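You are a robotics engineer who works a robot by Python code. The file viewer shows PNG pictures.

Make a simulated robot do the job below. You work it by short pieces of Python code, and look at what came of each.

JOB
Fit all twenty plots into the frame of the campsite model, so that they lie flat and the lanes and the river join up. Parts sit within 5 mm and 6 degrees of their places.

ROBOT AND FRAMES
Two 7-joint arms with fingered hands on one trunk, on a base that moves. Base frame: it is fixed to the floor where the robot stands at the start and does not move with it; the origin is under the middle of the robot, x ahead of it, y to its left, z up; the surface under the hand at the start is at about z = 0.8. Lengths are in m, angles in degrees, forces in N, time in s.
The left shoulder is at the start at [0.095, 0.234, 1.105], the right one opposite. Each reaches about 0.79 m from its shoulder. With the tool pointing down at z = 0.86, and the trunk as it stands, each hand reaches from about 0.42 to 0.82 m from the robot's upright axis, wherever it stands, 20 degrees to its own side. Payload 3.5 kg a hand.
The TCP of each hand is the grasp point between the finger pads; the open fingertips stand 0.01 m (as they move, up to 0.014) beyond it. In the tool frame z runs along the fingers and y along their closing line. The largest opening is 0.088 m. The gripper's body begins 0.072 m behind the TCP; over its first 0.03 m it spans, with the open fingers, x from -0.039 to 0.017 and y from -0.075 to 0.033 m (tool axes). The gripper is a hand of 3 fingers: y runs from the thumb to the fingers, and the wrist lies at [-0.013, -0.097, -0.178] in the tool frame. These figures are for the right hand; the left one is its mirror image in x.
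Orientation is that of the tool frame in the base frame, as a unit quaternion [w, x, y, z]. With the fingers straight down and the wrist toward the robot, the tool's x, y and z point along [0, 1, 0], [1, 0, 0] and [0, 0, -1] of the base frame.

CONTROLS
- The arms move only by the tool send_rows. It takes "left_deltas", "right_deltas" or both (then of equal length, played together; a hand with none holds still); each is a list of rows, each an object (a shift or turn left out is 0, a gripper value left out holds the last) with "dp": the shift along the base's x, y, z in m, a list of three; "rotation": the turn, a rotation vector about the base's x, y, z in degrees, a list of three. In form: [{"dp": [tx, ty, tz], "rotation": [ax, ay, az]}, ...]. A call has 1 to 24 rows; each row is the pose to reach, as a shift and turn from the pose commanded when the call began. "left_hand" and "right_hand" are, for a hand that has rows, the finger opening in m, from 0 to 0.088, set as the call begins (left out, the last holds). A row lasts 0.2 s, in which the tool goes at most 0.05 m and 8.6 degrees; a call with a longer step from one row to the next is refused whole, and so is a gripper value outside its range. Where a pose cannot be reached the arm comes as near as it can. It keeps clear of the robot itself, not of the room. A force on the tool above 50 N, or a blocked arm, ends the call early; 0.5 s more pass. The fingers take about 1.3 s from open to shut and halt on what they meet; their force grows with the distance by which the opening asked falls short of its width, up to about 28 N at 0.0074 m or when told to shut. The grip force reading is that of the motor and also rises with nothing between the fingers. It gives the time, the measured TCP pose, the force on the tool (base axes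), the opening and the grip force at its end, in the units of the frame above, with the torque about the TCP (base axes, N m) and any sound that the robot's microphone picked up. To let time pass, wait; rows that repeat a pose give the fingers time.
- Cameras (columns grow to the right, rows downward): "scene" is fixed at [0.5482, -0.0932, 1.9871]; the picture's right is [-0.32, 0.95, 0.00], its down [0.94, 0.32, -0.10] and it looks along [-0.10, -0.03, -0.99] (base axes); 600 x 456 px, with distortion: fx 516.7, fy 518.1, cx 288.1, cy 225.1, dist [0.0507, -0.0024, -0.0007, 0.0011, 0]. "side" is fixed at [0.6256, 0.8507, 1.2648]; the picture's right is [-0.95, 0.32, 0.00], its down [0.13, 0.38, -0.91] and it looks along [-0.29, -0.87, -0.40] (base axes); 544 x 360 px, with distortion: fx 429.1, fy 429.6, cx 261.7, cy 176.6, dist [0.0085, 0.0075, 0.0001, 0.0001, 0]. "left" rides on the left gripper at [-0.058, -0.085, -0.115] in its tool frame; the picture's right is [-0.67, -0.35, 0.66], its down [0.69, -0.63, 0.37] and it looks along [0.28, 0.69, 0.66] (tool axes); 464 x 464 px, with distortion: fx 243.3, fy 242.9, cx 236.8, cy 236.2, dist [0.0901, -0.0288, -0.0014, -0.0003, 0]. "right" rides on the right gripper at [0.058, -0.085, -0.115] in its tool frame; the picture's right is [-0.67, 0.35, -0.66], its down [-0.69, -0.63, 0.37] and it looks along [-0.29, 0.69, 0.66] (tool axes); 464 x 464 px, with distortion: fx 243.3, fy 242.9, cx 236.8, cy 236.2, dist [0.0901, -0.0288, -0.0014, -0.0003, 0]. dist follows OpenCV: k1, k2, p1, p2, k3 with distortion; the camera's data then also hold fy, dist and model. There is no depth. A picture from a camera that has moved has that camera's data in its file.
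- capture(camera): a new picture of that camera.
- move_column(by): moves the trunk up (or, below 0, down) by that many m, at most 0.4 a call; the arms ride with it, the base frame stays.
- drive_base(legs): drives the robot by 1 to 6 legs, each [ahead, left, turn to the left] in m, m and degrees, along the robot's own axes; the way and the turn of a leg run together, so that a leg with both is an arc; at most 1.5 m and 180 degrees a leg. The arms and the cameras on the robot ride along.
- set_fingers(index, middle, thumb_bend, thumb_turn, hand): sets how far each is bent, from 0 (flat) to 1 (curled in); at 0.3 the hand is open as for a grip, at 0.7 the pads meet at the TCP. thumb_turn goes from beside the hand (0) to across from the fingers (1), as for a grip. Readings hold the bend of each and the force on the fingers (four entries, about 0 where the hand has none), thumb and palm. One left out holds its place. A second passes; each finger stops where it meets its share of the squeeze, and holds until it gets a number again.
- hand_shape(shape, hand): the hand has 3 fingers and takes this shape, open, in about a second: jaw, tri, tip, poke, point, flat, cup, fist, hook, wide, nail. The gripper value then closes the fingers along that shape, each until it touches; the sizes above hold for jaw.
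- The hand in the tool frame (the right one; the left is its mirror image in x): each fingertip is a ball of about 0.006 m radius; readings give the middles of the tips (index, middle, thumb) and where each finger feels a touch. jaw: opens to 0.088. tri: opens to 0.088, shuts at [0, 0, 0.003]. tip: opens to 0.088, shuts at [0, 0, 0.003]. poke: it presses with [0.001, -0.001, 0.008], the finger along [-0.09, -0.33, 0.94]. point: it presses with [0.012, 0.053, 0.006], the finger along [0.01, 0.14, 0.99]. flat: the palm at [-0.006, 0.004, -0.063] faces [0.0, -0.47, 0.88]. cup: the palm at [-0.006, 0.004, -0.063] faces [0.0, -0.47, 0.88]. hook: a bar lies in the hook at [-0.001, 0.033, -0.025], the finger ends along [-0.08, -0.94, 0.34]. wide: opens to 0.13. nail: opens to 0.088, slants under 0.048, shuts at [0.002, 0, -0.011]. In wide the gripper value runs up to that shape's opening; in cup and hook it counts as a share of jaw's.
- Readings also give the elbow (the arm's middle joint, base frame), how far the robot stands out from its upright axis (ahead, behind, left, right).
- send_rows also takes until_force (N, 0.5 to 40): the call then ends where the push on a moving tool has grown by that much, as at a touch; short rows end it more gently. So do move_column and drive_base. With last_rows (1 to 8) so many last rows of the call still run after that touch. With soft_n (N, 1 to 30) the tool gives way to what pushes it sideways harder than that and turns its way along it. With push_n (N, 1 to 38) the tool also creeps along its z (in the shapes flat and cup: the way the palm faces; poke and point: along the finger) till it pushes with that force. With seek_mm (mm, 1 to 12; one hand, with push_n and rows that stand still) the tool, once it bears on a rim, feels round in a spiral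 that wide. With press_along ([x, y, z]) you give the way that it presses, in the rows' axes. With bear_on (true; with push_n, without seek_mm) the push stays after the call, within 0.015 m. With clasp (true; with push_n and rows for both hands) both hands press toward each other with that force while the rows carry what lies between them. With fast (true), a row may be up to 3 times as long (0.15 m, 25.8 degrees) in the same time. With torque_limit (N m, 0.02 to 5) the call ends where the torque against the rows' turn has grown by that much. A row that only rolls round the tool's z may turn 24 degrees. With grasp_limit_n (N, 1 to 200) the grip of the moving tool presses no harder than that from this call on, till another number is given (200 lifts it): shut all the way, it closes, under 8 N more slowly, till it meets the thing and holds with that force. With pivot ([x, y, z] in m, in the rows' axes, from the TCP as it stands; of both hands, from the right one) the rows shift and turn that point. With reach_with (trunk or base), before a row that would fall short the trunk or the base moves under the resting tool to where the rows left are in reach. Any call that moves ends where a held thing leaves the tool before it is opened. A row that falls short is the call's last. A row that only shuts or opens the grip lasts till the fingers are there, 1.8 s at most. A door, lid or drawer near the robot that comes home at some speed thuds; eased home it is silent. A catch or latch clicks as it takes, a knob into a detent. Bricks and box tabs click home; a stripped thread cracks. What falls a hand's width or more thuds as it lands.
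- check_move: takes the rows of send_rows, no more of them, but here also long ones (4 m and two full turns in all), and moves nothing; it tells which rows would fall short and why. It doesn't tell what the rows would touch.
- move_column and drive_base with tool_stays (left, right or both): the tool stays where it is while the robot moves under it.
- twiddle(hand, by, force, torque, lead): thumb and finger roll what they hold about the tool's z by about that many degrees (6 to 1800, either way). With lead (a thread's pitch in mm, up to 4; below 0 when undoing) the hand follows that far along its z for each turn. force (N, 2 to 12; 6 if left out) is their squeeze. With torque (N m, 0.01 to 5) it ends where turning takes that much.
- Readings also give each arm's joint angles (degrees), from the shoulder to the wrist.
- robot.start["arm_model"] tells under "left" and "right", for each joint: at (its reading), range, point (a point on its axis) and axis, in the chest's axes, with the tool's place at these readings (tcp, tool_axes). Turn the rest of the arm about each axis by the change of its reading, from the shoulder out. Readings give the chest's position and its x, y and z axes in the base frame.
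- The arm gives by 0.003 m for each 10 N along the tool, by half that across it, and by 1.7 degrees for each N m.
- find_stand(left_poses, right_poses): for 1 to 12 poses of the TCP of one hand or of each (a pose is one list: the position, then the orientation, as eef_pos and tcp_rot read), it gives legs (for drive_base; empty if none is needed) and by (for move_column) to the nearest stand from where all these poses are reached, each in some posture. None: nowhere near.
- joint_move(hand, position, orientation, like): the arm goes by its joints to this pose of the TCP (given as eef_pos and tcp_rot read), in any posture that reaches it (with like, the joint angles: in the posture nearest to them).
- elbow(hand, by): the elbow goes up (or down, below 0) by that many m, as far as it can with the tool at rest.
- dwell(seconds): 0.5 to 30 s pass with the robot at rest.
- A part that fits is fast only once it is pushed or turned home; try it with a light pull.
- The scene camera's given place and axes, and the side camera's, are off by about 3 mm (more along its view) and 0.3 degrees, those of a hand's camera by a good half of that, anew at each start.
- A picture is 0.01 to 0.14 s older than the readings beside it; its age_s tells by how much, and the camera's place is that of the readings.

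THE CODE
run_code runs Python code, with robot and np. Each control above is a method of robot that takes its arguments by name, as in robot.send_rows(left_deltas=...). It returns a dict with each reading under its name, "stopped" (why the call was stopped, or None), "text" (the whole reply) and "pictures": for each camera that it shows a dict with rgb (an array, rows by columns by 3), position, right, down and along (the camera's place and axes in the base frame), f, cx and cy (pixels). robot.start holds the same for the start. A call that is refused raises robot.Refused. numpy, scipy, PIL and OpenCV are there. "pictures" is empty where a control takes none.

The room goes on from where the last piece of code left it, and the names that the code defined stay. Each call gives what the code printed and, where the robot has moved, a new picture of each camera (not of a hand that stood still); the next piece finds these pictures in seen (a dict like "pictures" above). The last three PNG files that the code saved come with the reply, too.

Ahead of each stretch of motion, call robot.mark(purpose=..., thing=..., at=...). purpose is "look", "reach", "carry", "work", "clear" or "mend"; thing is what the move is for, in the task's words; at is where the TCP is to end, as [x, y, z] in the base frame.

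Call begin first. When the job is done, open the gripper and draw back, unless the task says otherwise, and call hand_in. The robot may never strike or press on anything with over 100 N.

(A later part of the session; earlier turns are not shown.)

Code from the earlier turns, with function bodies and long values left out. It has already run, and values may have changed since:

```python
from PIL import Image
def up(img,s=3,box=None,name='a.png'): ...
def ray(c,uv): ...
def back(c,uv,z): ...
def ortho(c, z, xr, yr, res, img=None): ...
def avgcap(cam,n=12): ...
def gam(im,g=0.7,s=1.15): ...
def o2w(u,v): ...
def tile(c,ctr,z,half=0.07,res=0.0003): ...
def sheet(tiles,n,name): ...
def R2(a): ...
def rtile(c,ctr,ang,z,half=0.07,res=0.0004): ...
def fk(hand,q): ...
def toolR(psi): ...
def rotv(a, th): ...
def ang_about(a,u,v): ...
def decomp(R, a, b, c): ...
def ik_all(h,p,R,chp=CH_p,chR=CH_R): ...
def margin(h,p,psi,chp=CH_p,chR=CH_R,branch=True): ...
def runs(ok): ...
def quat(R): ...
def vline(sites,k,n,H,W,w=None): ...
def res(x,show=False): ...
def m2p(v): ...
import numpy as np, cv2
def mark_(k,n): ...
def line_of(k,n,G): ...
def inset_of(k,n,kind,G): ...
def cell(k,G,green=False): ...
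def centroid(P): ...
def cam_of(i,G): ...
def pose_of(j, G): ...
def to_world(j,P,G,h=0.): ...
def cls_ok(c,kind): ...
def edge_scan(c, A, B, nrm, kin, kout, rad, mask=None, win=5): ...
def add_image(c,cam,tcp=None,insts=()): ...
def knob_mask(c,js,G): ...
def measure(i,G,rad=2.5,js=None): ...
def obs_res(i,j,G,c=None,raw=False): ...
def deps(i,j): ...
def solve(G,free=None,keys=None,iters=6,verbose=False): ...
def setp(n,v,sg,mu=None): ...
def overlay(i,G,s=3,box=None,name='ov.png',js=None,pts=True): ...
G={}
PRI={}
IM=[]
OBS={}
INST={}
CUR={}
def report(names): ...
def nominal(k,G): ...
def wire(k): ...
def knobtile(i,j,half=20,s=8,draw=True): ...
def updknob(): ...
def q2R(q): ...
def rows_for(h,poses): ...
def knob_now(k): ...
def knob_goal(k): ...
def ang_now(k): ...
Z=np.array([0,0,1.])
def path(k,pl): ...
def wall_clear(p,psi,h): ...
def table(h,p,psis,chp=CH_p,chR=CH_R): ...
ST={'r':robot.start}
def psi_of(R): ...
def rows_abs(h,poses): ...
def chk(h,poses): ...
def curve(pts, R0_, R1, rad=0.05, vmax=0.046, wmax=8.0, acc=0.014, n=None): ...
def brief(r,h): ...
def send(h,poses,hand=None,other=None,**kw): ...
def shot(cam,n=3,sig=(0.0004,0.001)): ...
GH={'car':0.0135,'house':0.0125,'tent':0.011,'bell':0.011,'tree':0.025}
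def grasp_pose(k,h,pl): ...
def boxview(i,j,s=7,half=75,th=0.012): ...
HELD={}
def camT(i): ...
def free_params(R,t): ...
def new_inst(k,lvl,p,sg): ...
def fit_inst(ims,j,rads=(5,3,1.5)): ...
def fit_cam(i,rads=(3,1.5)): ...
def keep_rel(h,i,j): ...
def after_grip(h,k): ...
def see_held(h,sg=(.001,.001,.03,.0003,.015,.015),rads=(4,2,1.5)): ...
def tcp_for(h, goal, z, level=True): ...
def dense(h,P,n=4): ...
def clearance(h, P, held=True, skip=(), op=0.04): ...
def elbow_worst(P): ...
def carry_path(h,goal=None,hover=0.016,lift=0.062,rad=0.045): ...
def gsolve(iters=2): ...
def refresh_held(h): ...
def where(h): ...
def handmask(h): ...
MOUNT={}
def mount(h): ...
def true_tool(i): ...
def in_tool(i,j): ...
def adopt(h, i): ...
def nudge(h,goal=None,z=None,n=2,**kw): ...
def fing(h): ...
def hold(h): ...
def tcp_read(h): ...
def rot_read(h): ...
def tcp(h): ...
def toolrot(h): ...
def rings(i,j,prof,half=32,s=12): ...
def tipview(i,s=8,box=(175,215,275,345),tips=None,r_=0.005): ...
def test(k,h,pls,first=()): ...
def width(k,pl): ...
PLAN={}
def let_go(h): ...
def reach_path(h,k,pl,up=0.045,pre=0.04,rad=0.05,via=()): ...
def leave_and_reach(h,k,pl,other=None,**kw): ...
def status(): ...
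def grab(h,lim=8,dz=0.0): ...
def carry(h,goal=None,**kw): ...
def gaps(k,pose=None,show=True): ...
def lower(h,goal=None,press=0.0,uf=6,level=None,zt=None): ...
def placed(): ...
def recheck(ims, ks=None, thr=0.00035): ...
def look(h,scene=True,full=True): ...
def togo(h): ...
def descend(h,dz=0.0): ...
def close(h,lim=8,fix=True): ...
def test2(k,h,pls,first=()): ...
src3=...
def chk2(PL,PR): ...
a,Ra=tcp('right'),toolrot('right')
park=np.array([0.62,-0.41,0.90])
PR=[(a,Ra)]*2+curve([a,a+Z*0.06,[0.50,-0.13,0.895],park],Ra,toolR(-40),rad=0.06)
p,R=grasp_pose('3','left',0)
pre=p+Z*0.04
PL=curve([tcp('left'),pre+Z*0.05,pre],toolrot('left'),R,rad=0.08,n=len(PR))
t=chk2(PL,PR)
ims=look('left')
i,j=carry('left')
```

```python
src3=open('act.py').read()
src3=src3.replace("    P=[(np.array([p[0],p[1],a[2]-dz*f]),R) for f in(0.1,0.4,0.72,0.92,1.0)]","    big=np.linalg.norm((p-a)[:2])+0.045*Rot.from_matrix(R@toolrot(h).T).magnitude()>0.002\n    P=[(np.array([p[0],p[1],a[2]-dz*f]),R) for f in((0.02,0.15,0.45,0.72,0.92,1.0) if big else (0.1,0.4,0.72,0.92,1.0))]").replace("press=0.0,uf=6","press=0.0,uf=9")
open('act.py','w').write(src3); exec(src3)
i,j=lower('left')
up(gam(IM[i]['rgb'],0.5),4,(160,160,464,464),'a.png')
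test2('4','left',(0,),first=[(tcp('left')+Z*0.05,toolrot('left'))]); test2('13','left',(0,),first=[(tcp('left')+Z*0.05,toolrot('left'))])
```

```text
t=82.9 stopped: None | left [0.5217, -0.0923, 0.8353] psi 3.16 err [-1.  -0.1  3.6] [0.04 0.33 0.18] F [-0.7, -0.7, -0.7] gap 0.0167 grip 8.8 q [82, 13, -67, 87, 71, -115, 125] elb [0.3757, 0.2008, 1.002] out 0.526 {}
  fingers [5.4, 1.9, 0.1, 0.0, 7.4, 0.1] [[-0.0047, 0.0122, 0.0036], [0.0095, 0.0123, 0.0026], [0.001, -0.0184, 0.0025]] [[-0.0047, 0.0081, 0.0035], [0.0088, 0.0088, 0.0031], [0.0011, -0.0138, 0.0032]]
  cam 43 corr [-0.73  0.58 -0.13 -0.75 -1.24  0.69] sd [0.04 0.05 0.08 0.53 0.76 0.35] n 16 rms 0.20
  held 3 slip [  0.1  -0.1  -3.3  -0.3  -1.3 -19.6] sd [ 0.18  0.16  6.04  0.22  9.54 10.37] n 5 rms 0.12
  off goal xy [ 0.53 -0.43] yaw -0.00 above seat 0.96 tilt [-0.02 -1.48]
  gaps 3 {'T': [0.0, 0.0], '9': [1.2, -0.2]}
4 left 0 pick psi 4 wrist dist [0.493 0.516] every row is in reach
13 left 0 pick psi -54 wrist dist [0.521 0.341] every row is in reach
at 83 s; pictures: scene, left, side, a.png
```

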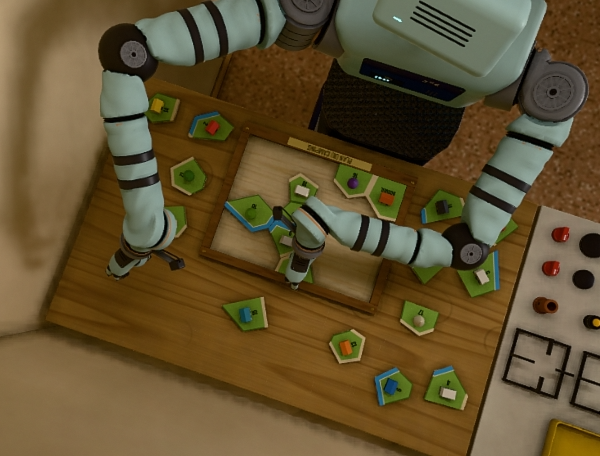

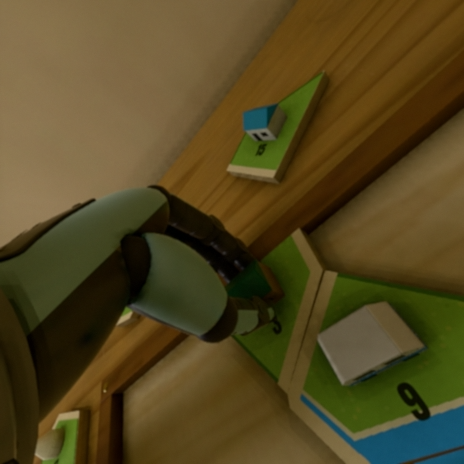

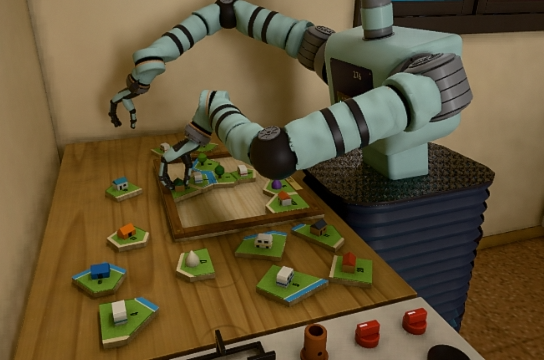

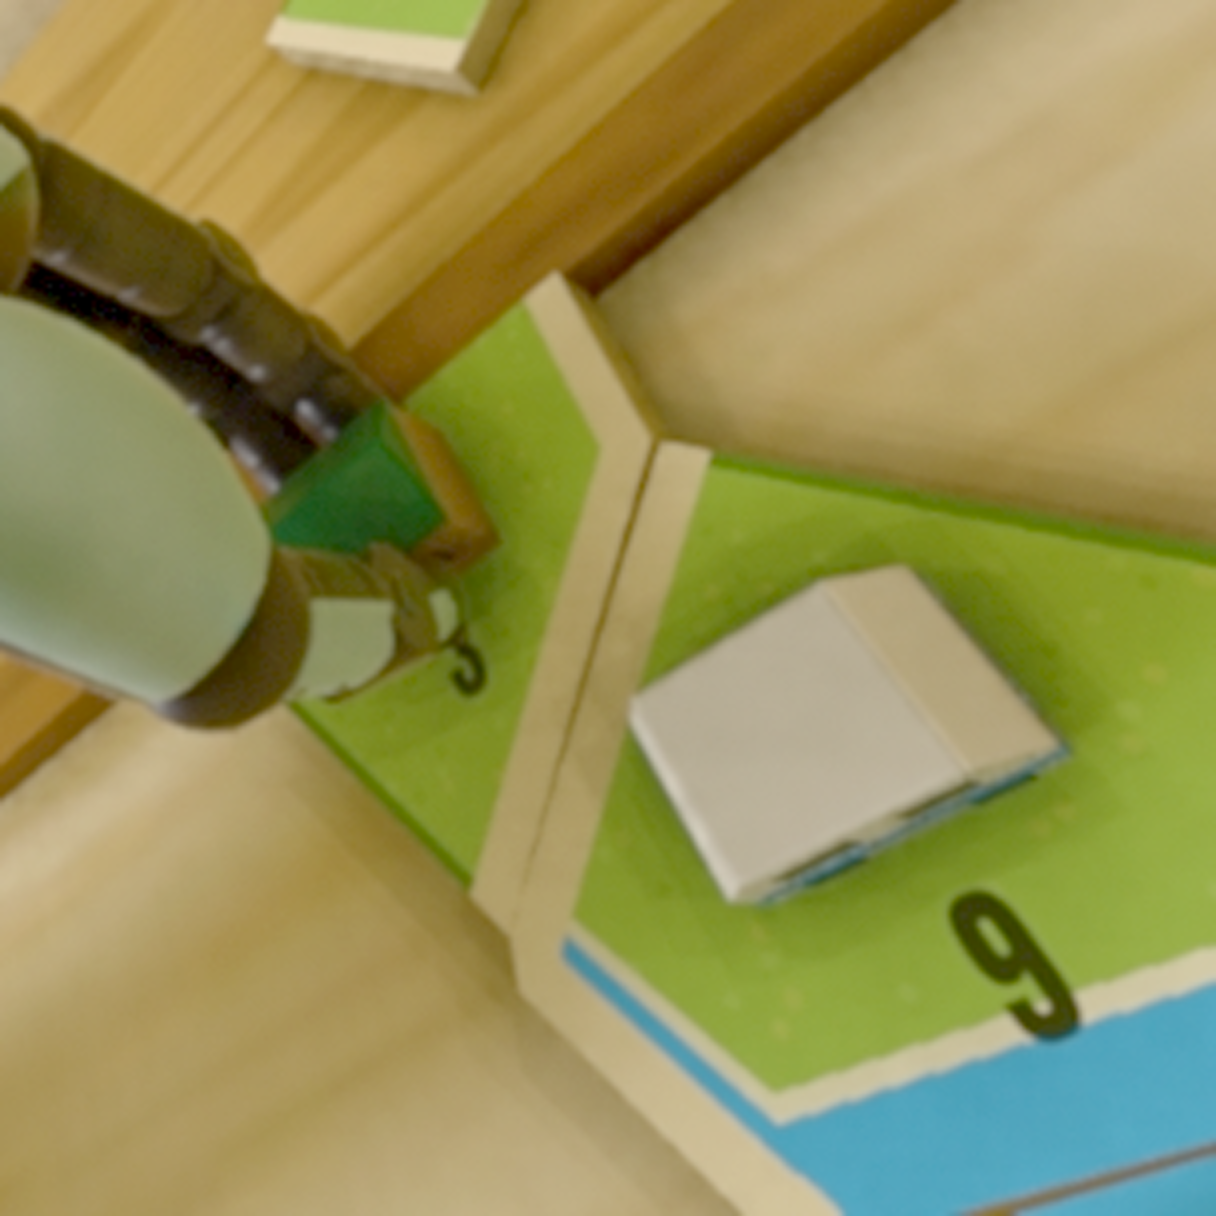

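```python
src3=open('act.py').read().replace("press=0.0,uf=9","press=0.0005,uf=9")+r'''
def seat(h,extra=0.0004,lateral=True):
    k=HELD[h]['k']; q=G['p'+HELD[h]['j']]
    r=nudge(h,goal=None if lateral else q[:3].copy(),z=G['zp'][0]-extra,n=2,until_force=9)
    i,j=see_held(h,sg=(.002,.002,.08,.0005,.03,.03),rads=(4,2,1.5)); recheck([i]); gaps(k); return i,j
'''
open('act.py','w').write(src3); exec(src3)
i,j=seat('left',lateral=False)
assert G['p'+j][3]-G['zp'][0]<0.0007
adopt('left',i)
r=leave_and_reach('left','4',0)
ims=look('left'); togo('left')
overlay(ims[1],G,6,(200,130,420,320),'b.png')
```

```text
t=83.7 stopped: None | left [0.5209, -0.0924, 0.8333] psi 3.16 err [-1.8 -0.2  2.9] [0.04 0.33 0.18] F [-1.0, -0.2, -0.3] gap 0.0168 grip 8.0 q [82, 13, -67, 87, 70, -115, 125] elb [0.3774, 0.1971, 1.0027] out 0.526 {}
  cam 44 corr [-1.45  0.97 -0.24  0.19 -1.9   0.94] sd [0.04 0.05 0.08 0.54 0.78 0.36] n 15 rms 0.19
  held 3 slip [-0.1  0.2 -2.   0.1  5.5  9.2] sd [ 0.18  0.16  6.23  0.22  9.74 10.85] n 5 rms 0.12
  off goal xy [ 0.77 -0.69] yaw -0.12 above seat -0.08 tilt [ 0.21 -0.88]
  gaps 3 {'T': [-0.3, -0.1], '9': [1.2, -0.1]}
15 every row is in reach (0.026, '9') 
t=89.3 stopped: None | left [0.6676, 0.3067, 0.8485] psi 3.97 err [-1.8  0.2  2. ] [-0.22  0.29  0.17] F [0.2, -0.2, -1.4] gap 0.0317 grip 0.1 q [63, 57, -44, 80, 72, -75, 60] elb [0.3043, 0.4328, 1.0172] out 0.524 {}
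  cam 45 corr [-0.87  1.34 -0.15 -1.18  0.09  1.52] sd [0.06 0.07 0.13 1.17 1.31 0.68] n 15 rms 0.31
 3:(0.5,-1.5,0.3°) 8:(0.1,-0.0,0.2°) 9:(0.7,-0.3,-1.1°) 10:(-0.7,-0.5,1.3°) 16:(-0.1,0.6,0.1°) 18:(-0.0,-1.0,-0.8°)
  to go (tool axes, mm) [-0.   0.2 23.2] turn [0.2 0.  0.1]
at 89 s; pictures: scene, left, side, b.png
```

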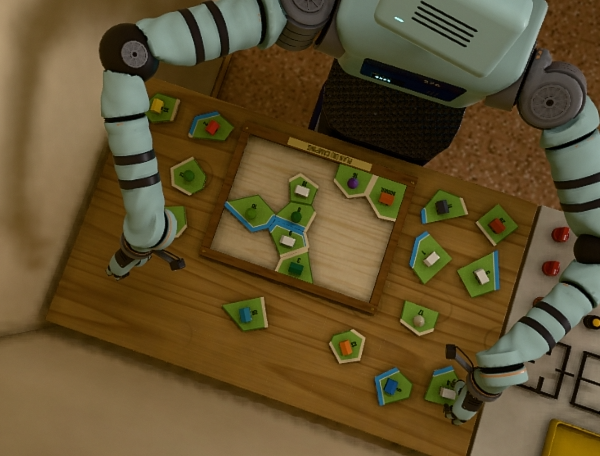

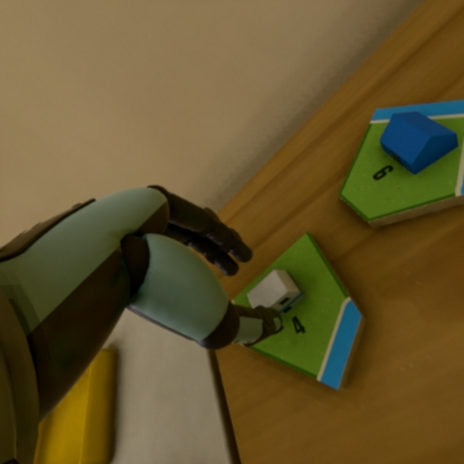

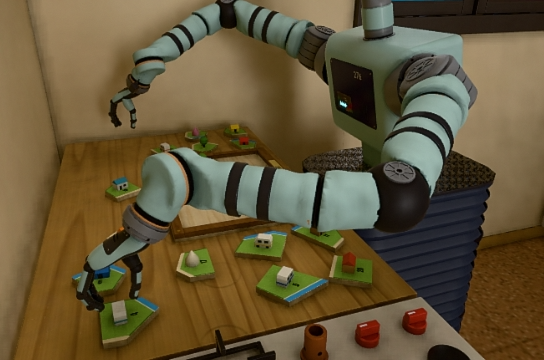

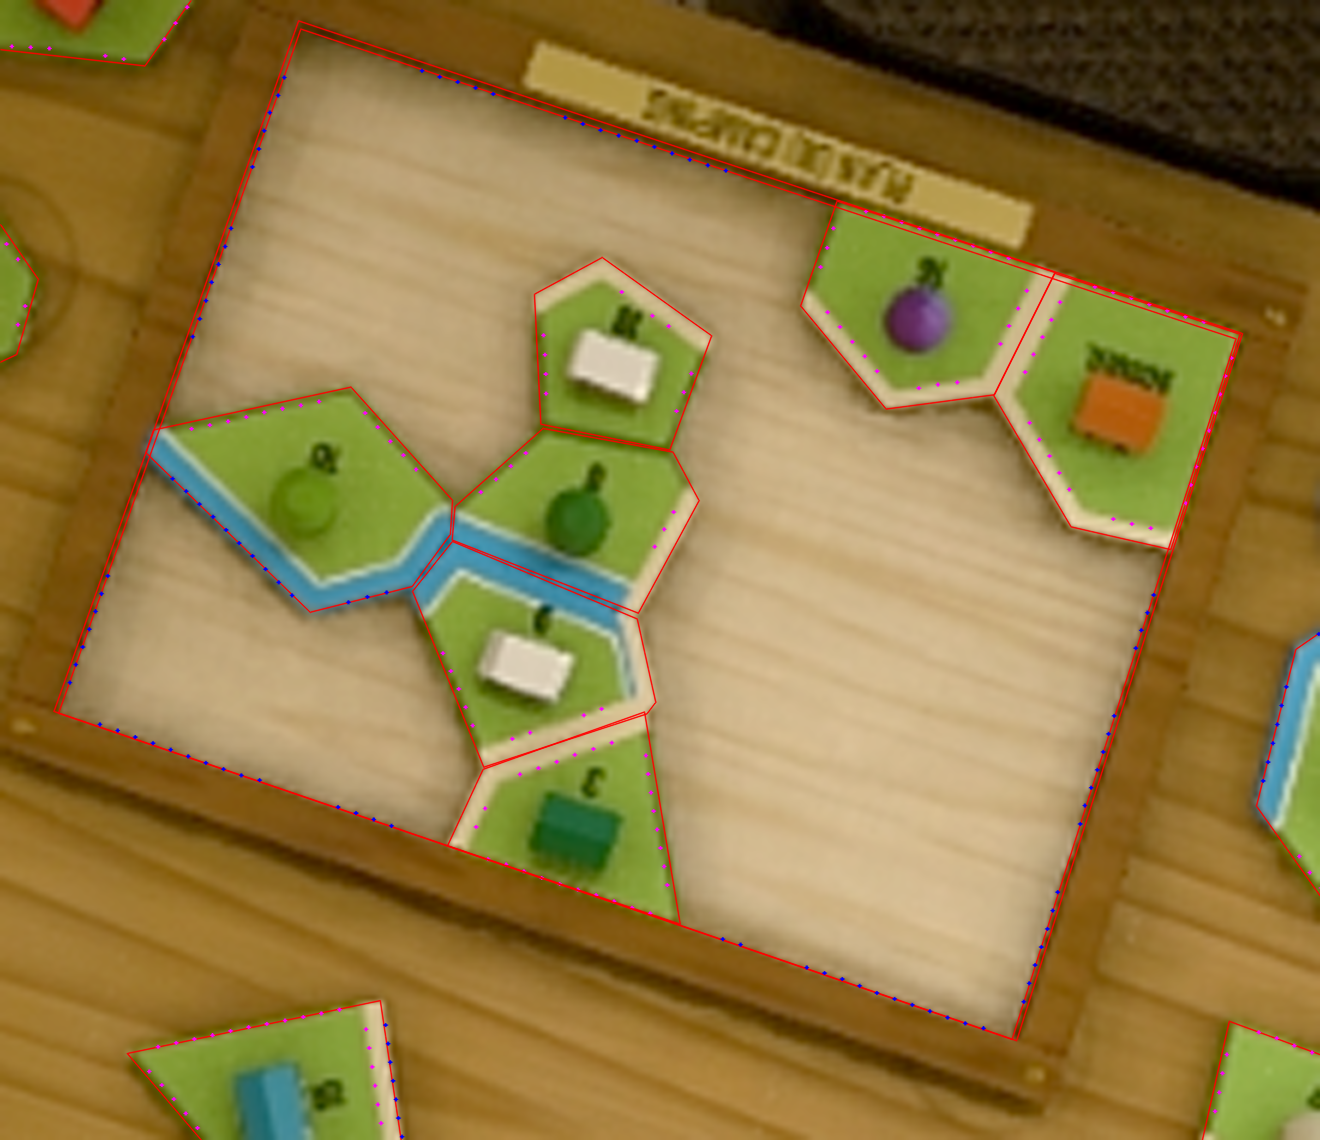

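```python
d=descend('left')
i,j=close('left')
assert min(ST['r']['left_finger forces'][0]+ST['r']['left_finger forces'][1],ST['r']['left_finger forces'][4])>0.8
i,j=carry('left')
overlay(i,G,3,None,'a.png')
```

```text
t=90.3 stopped: None | left [0.6678, 0.3051, 0.8262] psi 3.97 err [-1.9 -1.4  2.8] [0.03 0.11 0.05] F [-0.1, -1.0, -0.4] gap 0.0317 grip 0.0 q [62, 56, -44, 79, 69, -72, 59] elb [0.3032, 0.4314, 1.0036] out 0.524 {}
  cam 47 corr [-0.31  0.63  0.36  0.18  0.46 -0.3 ] sd [0.05 0.05 0.1  1.04 1.18 0.61] n 15 rms 0.42
  to go (tool axes, mm) [0.7 0.3 0.2] turn [-0.3  0.1  0.1]
t=91.7 stopped: None | left [0.6678, 0.305, 0.8258] psi 3.97 err [-1.9 -1.5  2.4] [0.03 0.11 0.05] F [-0.3, 0.1, 0.5] gap 0.0153 grip 7.8 q [62, 56, -44, 79, 69, -72, 59] elb [0.3032, 0.4314, 1.0036] out 0.524 {}
  fingers [4.3, 2.1, 0.0, 0.0, 6.6, 0.1] [[-0.005, 0.0131, 0.0032], [0.0097, 0.0123, 0.0032], [-0.0002, -0.0131, 0.0014]] [[-0.0055, 0.0095, 0.0032], [0.0092, 0.0087, 0.0029], [0.0006, -0.0095, 0.0018]]
  cam 48 corr [-0.34  0.57  0.35 -0.05  0.28 -0.05] sd [0.16 0.07 0.22 1.27 1.41 1.37] n 8 rms 0.41
  held 4 moved [1.3 0. ] turn 0.25 dz 0.03 tilt [-0.16 -0.15] sd [0.09 0.11 2.82 0.17 6.76 4.4 ] n 7 rms 0.40 knob in tool [ 2.3 -0.9 11.8]
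17 (0.0131, '9')  every row is in reach
t=96.0 stopped: None | left [0.5088, -0.1791, 0.8492] psi -0.16 err [-3.1 -0.4  1.8] [-0.28 -0.05  0.15] F [0.0, 0.3, -0.8] gap 0.0137 grip 8.0 q [88, -1, -66, 70, 67, -110, 120] elb [0.3594, 0.1193, 1.021] out 0.526 {}
  fingers [4.4, 2.5, 0.1, 0.0, 6.8, 0.0] [[-0.0047, 0.0121, 0.0034], [0.0097, 0.0123, 0.0032], [0.0002, -0.0135, 0.0017]] [[-0.0046, 0.0088, 0.0034], [0.0087, 0.0099, 0.0039], [-0.0003, -0.0088, 0.0019]]
  cam 49 corr [ 0.03 -0.27 -0.41 -0.13 -1.61  0.39] sd [0.05 0.09 0.15 0.78 0.94 0.55] n 17 rms 0.33
  held 4 slip [ -0.9  -1.7  -7.8  -0.7 -47.7 -38.6] sd [ 0.16  0.17  3.93  0.46 11.54 11.97] n 6 rms 0.52
  off goal xy [-1.04 -2.  ] yaw -0.33 above seat 13.86 tilt [-3.18 -2.71]
  moved 9 [-0.25 -0.51  0.2 ]
 3:(0.3,-1.2,0.1°) 8:(0.1,-0.0,0.2°) 9:(0.2,-0.7,-0.8°) 10:(-0.7,-0.5,1.3°) 16:(-0.1,0.6,0.1°) 18:(-0.0,-1.0,-0.8°)
  off goal xy [-1.26 -2.1 ] yaw -0.31 above seat 14.18 tilt [-3.19 -2.74]
  gaps 4 {'3': [-0.4, -0.3], 'T': [0.6, 0.6], '10': [1.4, 2.4], '9': [0.7, -0.3]}
at 96 s; pictures: scene, left, side, a.png
```

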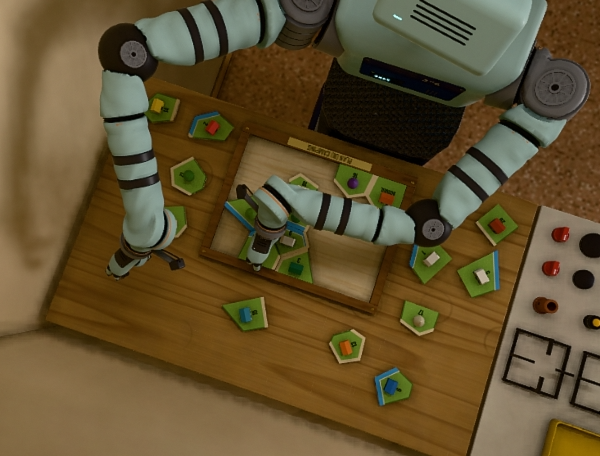

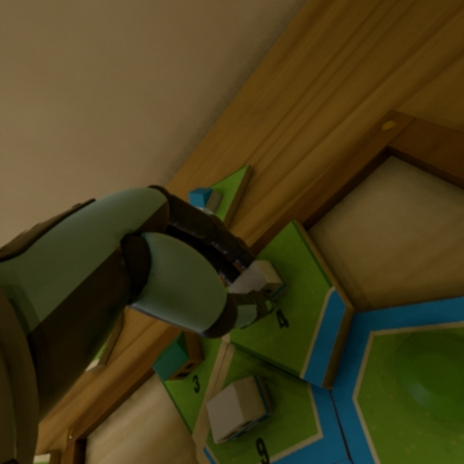

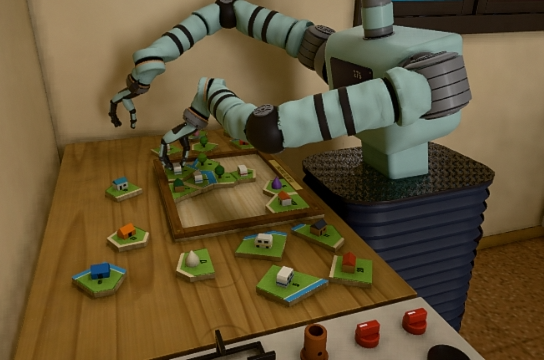

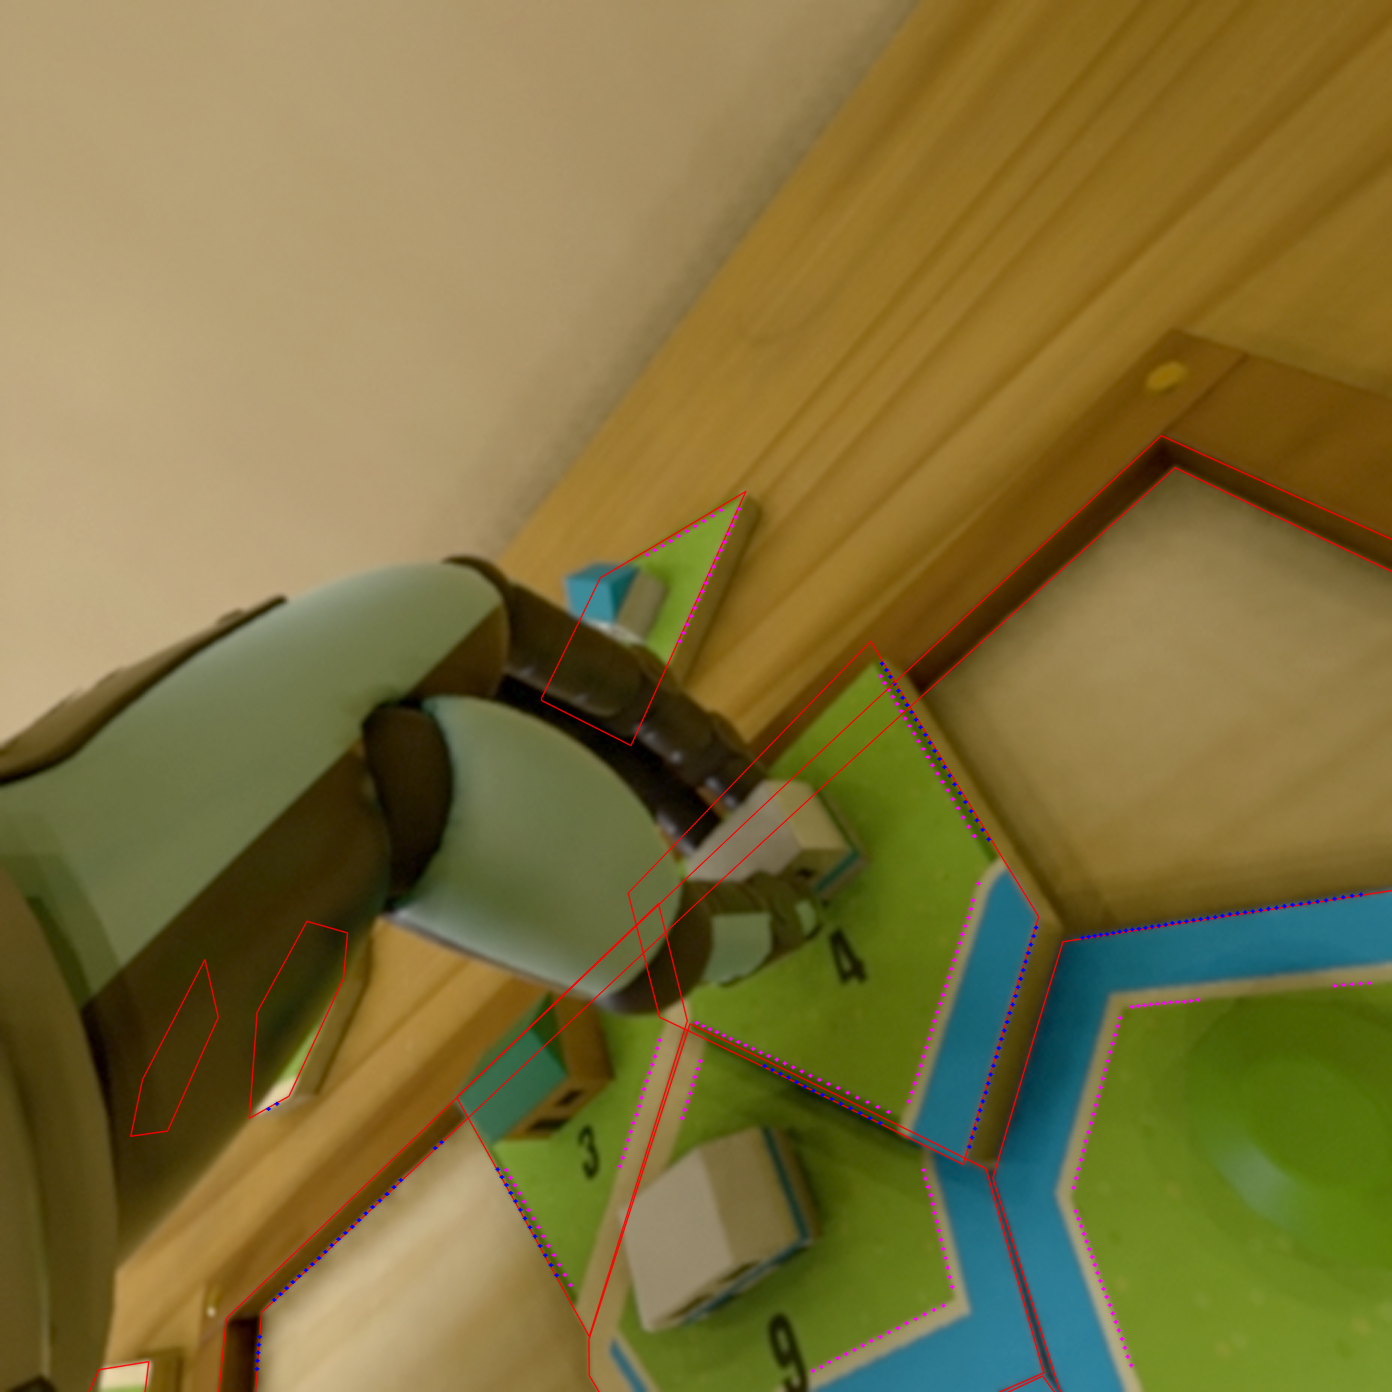

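```python
def resid(i,k):
    j=[x for x in IM[i]['insts'] if INST[x]['k']==k][0]; rr=obs_res(i,j,G,raw=True).reshape(-1,2)
    print(i,j,[(o['n'],o['kind'],len(o['pts']),r.round(1).tolist()) for o,r in zip(OBS[(i,j)],rr)])
for i_ in(38,40,45,47,48,49): resid(i_,'4')
report(['bleft','bright','s4','s5'])
sheet([overlay(i_,G,4,(200,190,400,410),None) for i_ in(47,48)],2,'a.png'); overlay(49,G,6,(200,190,400,410),'b.png')
```

```text
38 4_0 [('3', 'in', 7, [-0.1, -0.2]), ('T', 'in', 10, [-0.0, -0.0]), ('5', 'in', 7, [-0.0, -0.1]), ('10', 'in', 5, [-0.1, 0.1]), ('9', 'in', 23, [0.0, 0.0]), ('3', 'out', 5, [0.5, 0.2])]
40 4_0 [('3', 'in', 7, [0.1, -0.1]), ('T', 'in', 10, [-0.0, -0.1]), ('5', 'in', 10, [-0.1, -0.1]), ('10', 'in', 11, [-0.1, -0.0]), ('9', 'in', 28, [-0.0, 0.0]), ('10', 'out', 3, [0.2, 0.2])]
45 4_0 [('T', 'in', 10, [0.2, 0.0]), ('5', 'in', 23, [0.1, -0.0]), ('10', 'in', 24, [-0.1, -0.0]), ('9', 'in', 21, [0.1, 0.0]), ('5', 'out', 15, [0.0, 0.3]), ('10', 'out', 23, [-0.0, 0.1]), ('9', 'out', 21, [0.1, -0.2])]
47 4_0 [('T', 'in', 12, [-0.0, 0.0]), ('5', 'in', 23, [0.0, 0.0]), ('10', 'in', 28, [-0.1, -0.0]), ('9', 'in', 22, [0.1, 0.0]), ('5', 'out', 23, [-0.9, -1.1]), ('10', 'out', 27, [0.0, 0.1]), ('9', 'out', 22, [-0.0, -0.2])]
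48 4_36 [('T', 'in', 12, [0.0, -0.0]), ('5', 'in', 23, [0.1, 0.1]), ('10', 'in', 26, [-0.1, -0.0]), ('9', 'in', 24, [0.1, 0.0]), ('5', 'out', 23, [-0.8, -0.9]), ('10', 'out', 27, [0.0, 0.1]), ('9', 'out', 22, [-0.0, -0.1])]
49 4_37 [('5', 'in', 21, [0.3, 0.1]), ('10', 'in', 25, [0.9, 0.7]), ('9', 'in', 24, [-0.1, -0.0]), ('5', 'out', 23, [-0.7, -0.8]), ('10', 'out', 26, [-0.1, -0.1]), ('9', 'out', 14, [0.1, -0.0])]
bleft [-0.21 -0.02 -0.03  0.31  0.4   0.17  0.37  0.17  0.12 -0.26 -0.28  0.13
  0.06  0.38] +- [0.05 0.06 0.06 0.07 0.08 0.07 0.06 0.08 0.11 0.08 0.07 0.08 0.08 0.07]
bright [-0.05  0.04 -0.16  0.05  0.07 -0.02  0.26 -0.06 -0.06  0.11 -0.05 -0.36
 -0.11  0.39] +- [0.03 0.07 0.03 0.06 0.08 0.04 0.04 0.08 0.13 0.07 0.07 0.07 0.08 0.06]
s4 [106.44 -75.44] +- [0.16 0.17]
s5 [  94.46 -155.38] +- [0.18 0.23]
at 96 s; pictures: a.png, b.png
```

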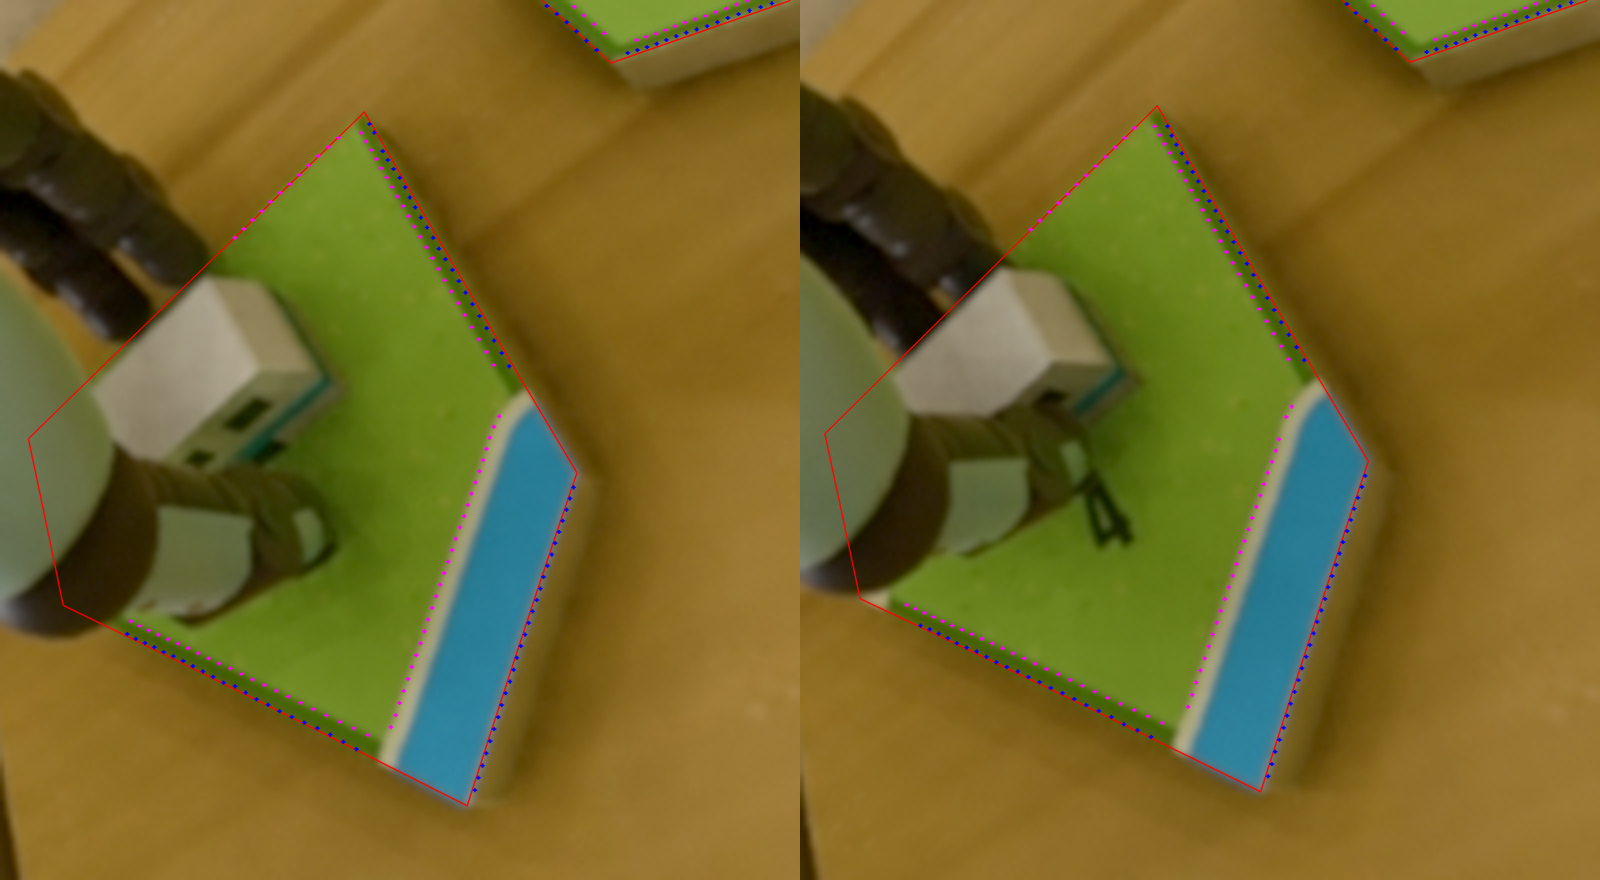

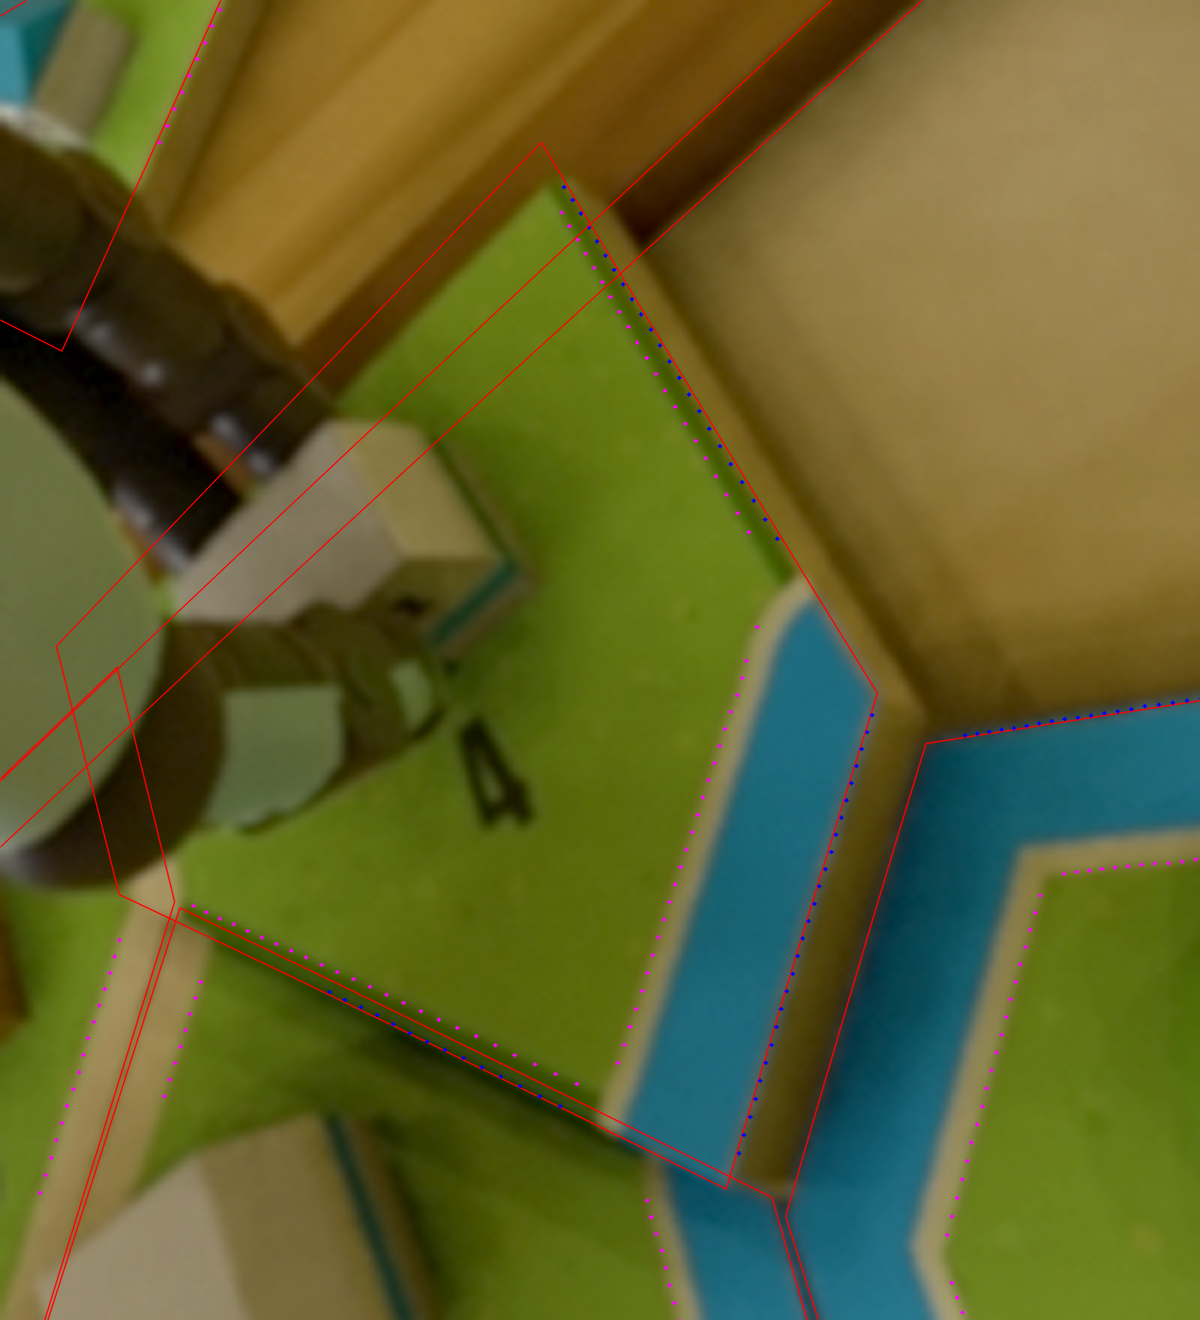

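```python
im=IM[49]['rgb']; print([im[v//3,u//3].tolist() for u,v in((1050,590),(1045,580),(1040,572),(1035,565),(1300,540),(1303,532),(1306,524),(1310,515))])
src=open('vis.py').read()
src=src.replace("if not green and mt=='g' and (ppm<1.1 or n in 'TBLR'): continue","if not green and mt=='g' and (ppm<1.1 or n in 'TBLR' or rad>2): continue")
src=src.replace("            if bi==2: sig","            if kin=='h': sig=np.hypot(sig,0.5 if c['cam']=='left' else 0.25)\n            if bi==2: sig")
src=src.replace("(g>1.03*b)&(b>0.33*r)&(r>70)","(g>1.03*b)&(b>0.17*r)&(r>42)&(g>0.66*r)")
open('vis.py','w').write(src); exec(src)
src3=open('act.py').read()+r'''
def score(keys):
    sc=0
    for i,j in keys:
        if not OBS.get((i,j)): continue
        rr=obs_res(i,j,G,raw=True).reshape(-1,2)
        for o,r in zip(OBS[(i,j)],rr): sc+=np.sqrt(len(o['pts']))*np.exp(-(r**2).mean()/0.3)*(0.3 if o['kin']=='h' else 1)
    return sc
def multi(name,ims,js,big):
    p0=G[name].copy(); best=None; keys=[(i,j) for i in ims for j in js]
    for rads in [(2,1.5),(3.5,2,1.5),(6,3,1.5)]+([(8,4,2,1.5)] if big else []):
        if rads[0]>big+3 and rads[0]>3.5 and not big: break
        G[name][:]=p0
        for rad in rads:
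            for i in ims: measure(i,G,rad,js=js)
            s=solve(G,free={name},keys=keys,iters=3)
        sc=score(keys)
        if best is None or sc>best[0]+0.3: best=(sc,G[name].copy(),{q:OBS.get(q,[]) for q in keys},s[name])
    G[name][:]=best[1]; OBS.update(best[2])
    rr=np.concatenate([obs_res(i,j,G,raw=True) for i,j in keys])
    return best[3],len(rr)//2,(1.48*np.median(np.abs(rr)) if len(rr) else np.nan)
def fit_inst(ims,j,rads=(5,3,1.5)): return multi('p'+j,ims,[j],1 if rads[0]>3.5 else 0)
def fit_cam(i,rads=None):
    js=[j for j in IM[i]['insts'] if INST[j]['lvl']!='free']; s,n,rms=multi('i%d'%i,[i],js,1)
    print('  cam',i,'corr',(G['i%d'%i]*1000).round(1),'sd',(s*1000).round(2),'n',n,'rms %.2f'%rms)
'''
open('act.py','w').write(src3); exec(src3)
for i_ in range(len(IM)):
    if IM[i_]['cam'] in('left','right'): measure(i_,G,1.5)
j=CUR['4']; G['p'+j][:]=PRI['p'+j][0]; print(fit_inst([49],j)); keep_rel('left',49,j)
gsolve(2); status(); where('left'); gaps('4',nominal('4',G)); resid(49,'4'); report(['g','gw','H','W','F','zp'])
overlay(49,G,4,(140,130,464,464),'b.png')
```

```text
[[67, 52, 20], [34, 21, 3], [27, 12, 0], [31, 15, 0], [63, 50, 18], [53, 41, 14], [30, 16, 0], [37, 19, 1]]
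(array([0.00017731, 0.0001685 , 0.0040856 , 0.00046579, 0.01225845,
       0.01227172]), 6, np.float64(0.1792268637601617))
 3:(0.4,-1.3,0.0°) 8:(0.3,0.0,0.2°) 9:(0.2,-0.8,-0.8°) 10:(-0.6,-0.5,1.3°) 16:(0.0,0.7,0.1°) 18:(0.1,-0.9,-0.8°)
  off goal xy [-1.18 -2.17] yaw -0.32 above seat 14.18 tilt [-3.07 -2.74]
  gaps 4 {'3': [-0.4, -0.3], 'T': [0.7, 0.7], '10': [1.4, 2.3], '9': [0.7, -0.3]}
49 4_37 [('5', 'in', 22, [0.1, -0.1]), ('10', 'in', 25, [0.9, 0.8]), ('9', 'in', 24, [-0.1, -0.0]), ('5', 'out', 23, [-0.6, -0.7]), ('10', 'out', 26, [-0.1, -0.1]), ('9', 'out', 14, [0.1, -0.1])]
g [0.89] +- [0.08]
gw [0.68] +- [0.12]
H [281.57] +- [0.21]
W [381.42] +- [0.26]
F [ 3.9694e+02 -9.9490e+01 -3.1000e-01] +- [0.23 0.23 0.58]
zp [821.93] +- [1.22]
at 96 s; pictures: b.png
```

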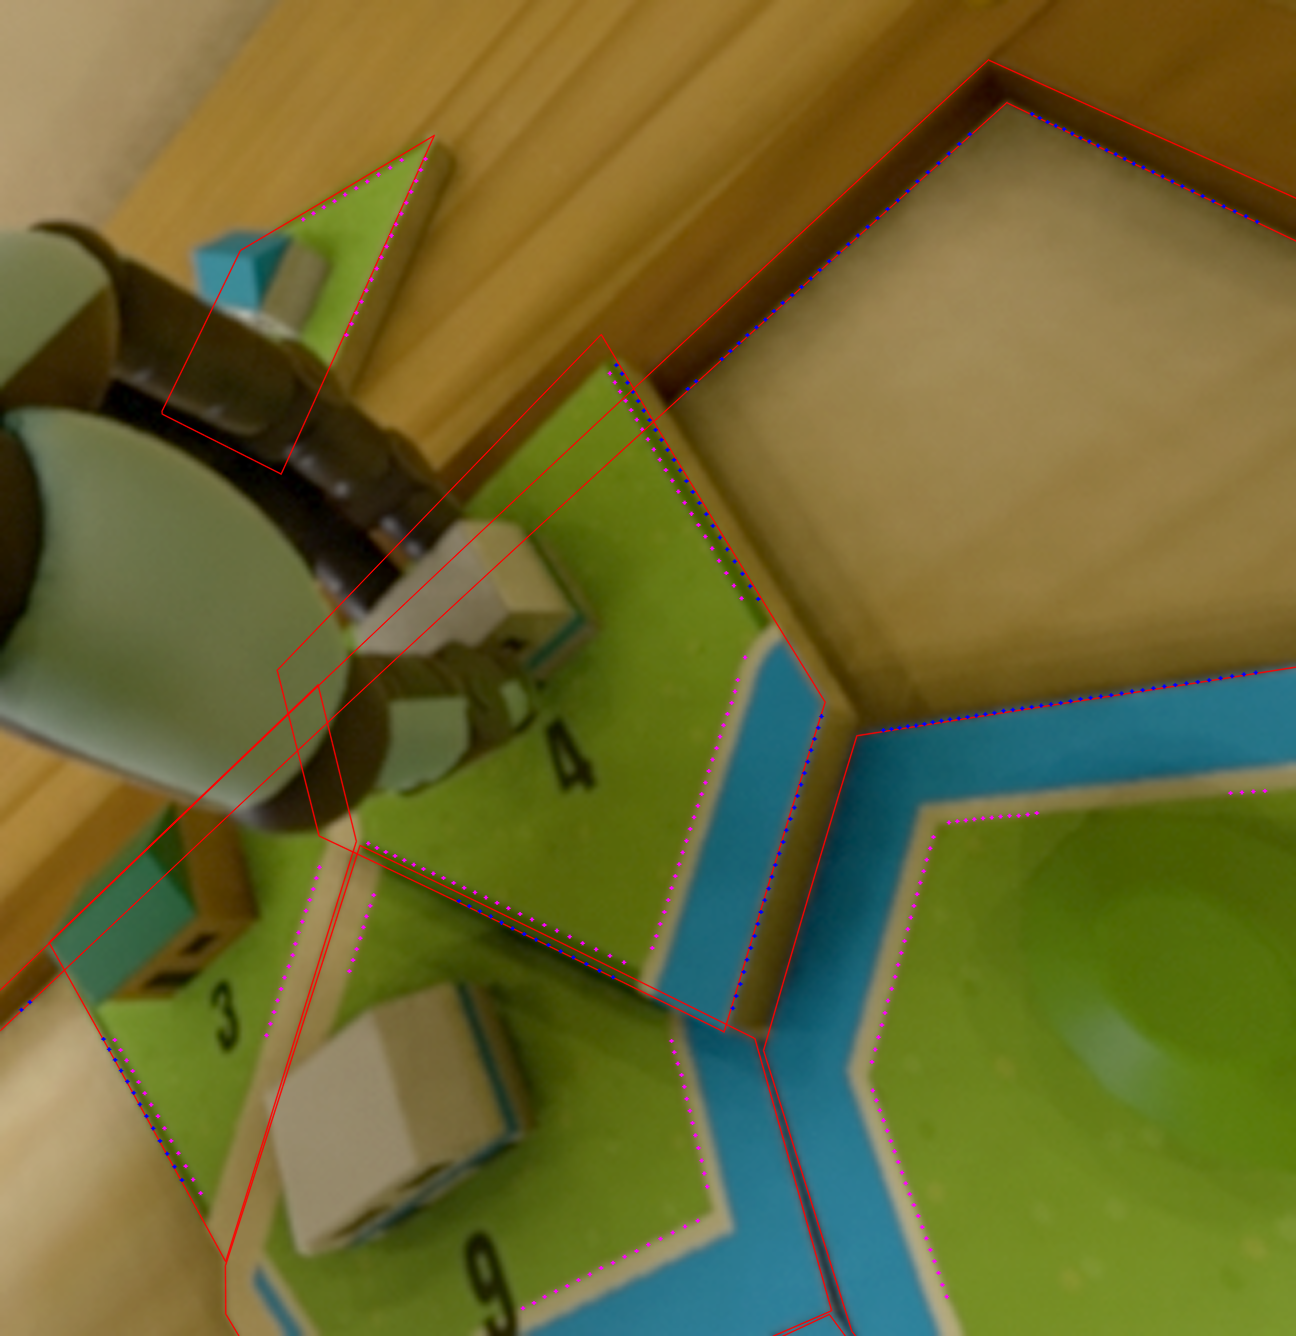

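```python
src=open('vis.py').read()
src=src.replace("def solve(G,free=None,keys=None,iters=6,verbose=False):","def solve(G,free=None,keys=None,iters=6,verbose=False,rob=2.):").replace("w=1/(1+(r0/2.)**2) if robust","w=1/(1+(r0/max(2.,rob*0.4**it))**2) if robust")
open('vis.py','w').write(src); exec(src)
src3=open('act.py').read().replace("s=solve(G,free={name},keys=keys,iters=3)","s=solve(G,free={name},keys=keys,iters=4,rob=2. if rad<2 else 5*rad)"); open('act.py','w').write(src3); exec(src3)
j=CUR['4']; G['p'+j][:]=PRI['p'+j][0]; print(fit_inst([49],j)); keep_rel('left',49,j)
where('left'); gaps('4',nominal('4',G)); resid(49,'4'); print(((G['p'+j]-PRI['p'+j][0])*1000).round(1))
overlay(49,G,4,(140,130,464,464),'b.png')
```

```text
(array([0.00014541, 0.00014846, 0.00427337, 0.00027771, 0.00515398,
       0.00582562]), 8, np.float64(0.5524405102592128))
  off goal xy [-1.44 -1.84] yaw 0.53 above seat 11.26 tilt [-3.67  1.61]
  gaps 4 {'3': [-0.4, -0.3], 'T': [0.7, 0.7], '10': [1.4, 2.3], '9': [0.7, -0.3]}
49 4_37 [('3', 'in', 2, [-0.0, -0.0]), ('T', 'in', 11, [-0.4, -0.7]), ('5', 'in', 22, [-0.4, -0.4]), ('10', 'in', 25, [0.3, 0.1]), ('9', 'in', 23, [-0.4, -0.4]), ('5', 'out', 22, [-0.9, -1.0]), ('10', 'out', 26, [0.0, -0.1]), ('9', 'out', 15, [-0.2, -0.4])]
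[ -1.1  -1.4   6.3  -3.6 -56.7  35.3]
at 96 s; pictures: b.png
```

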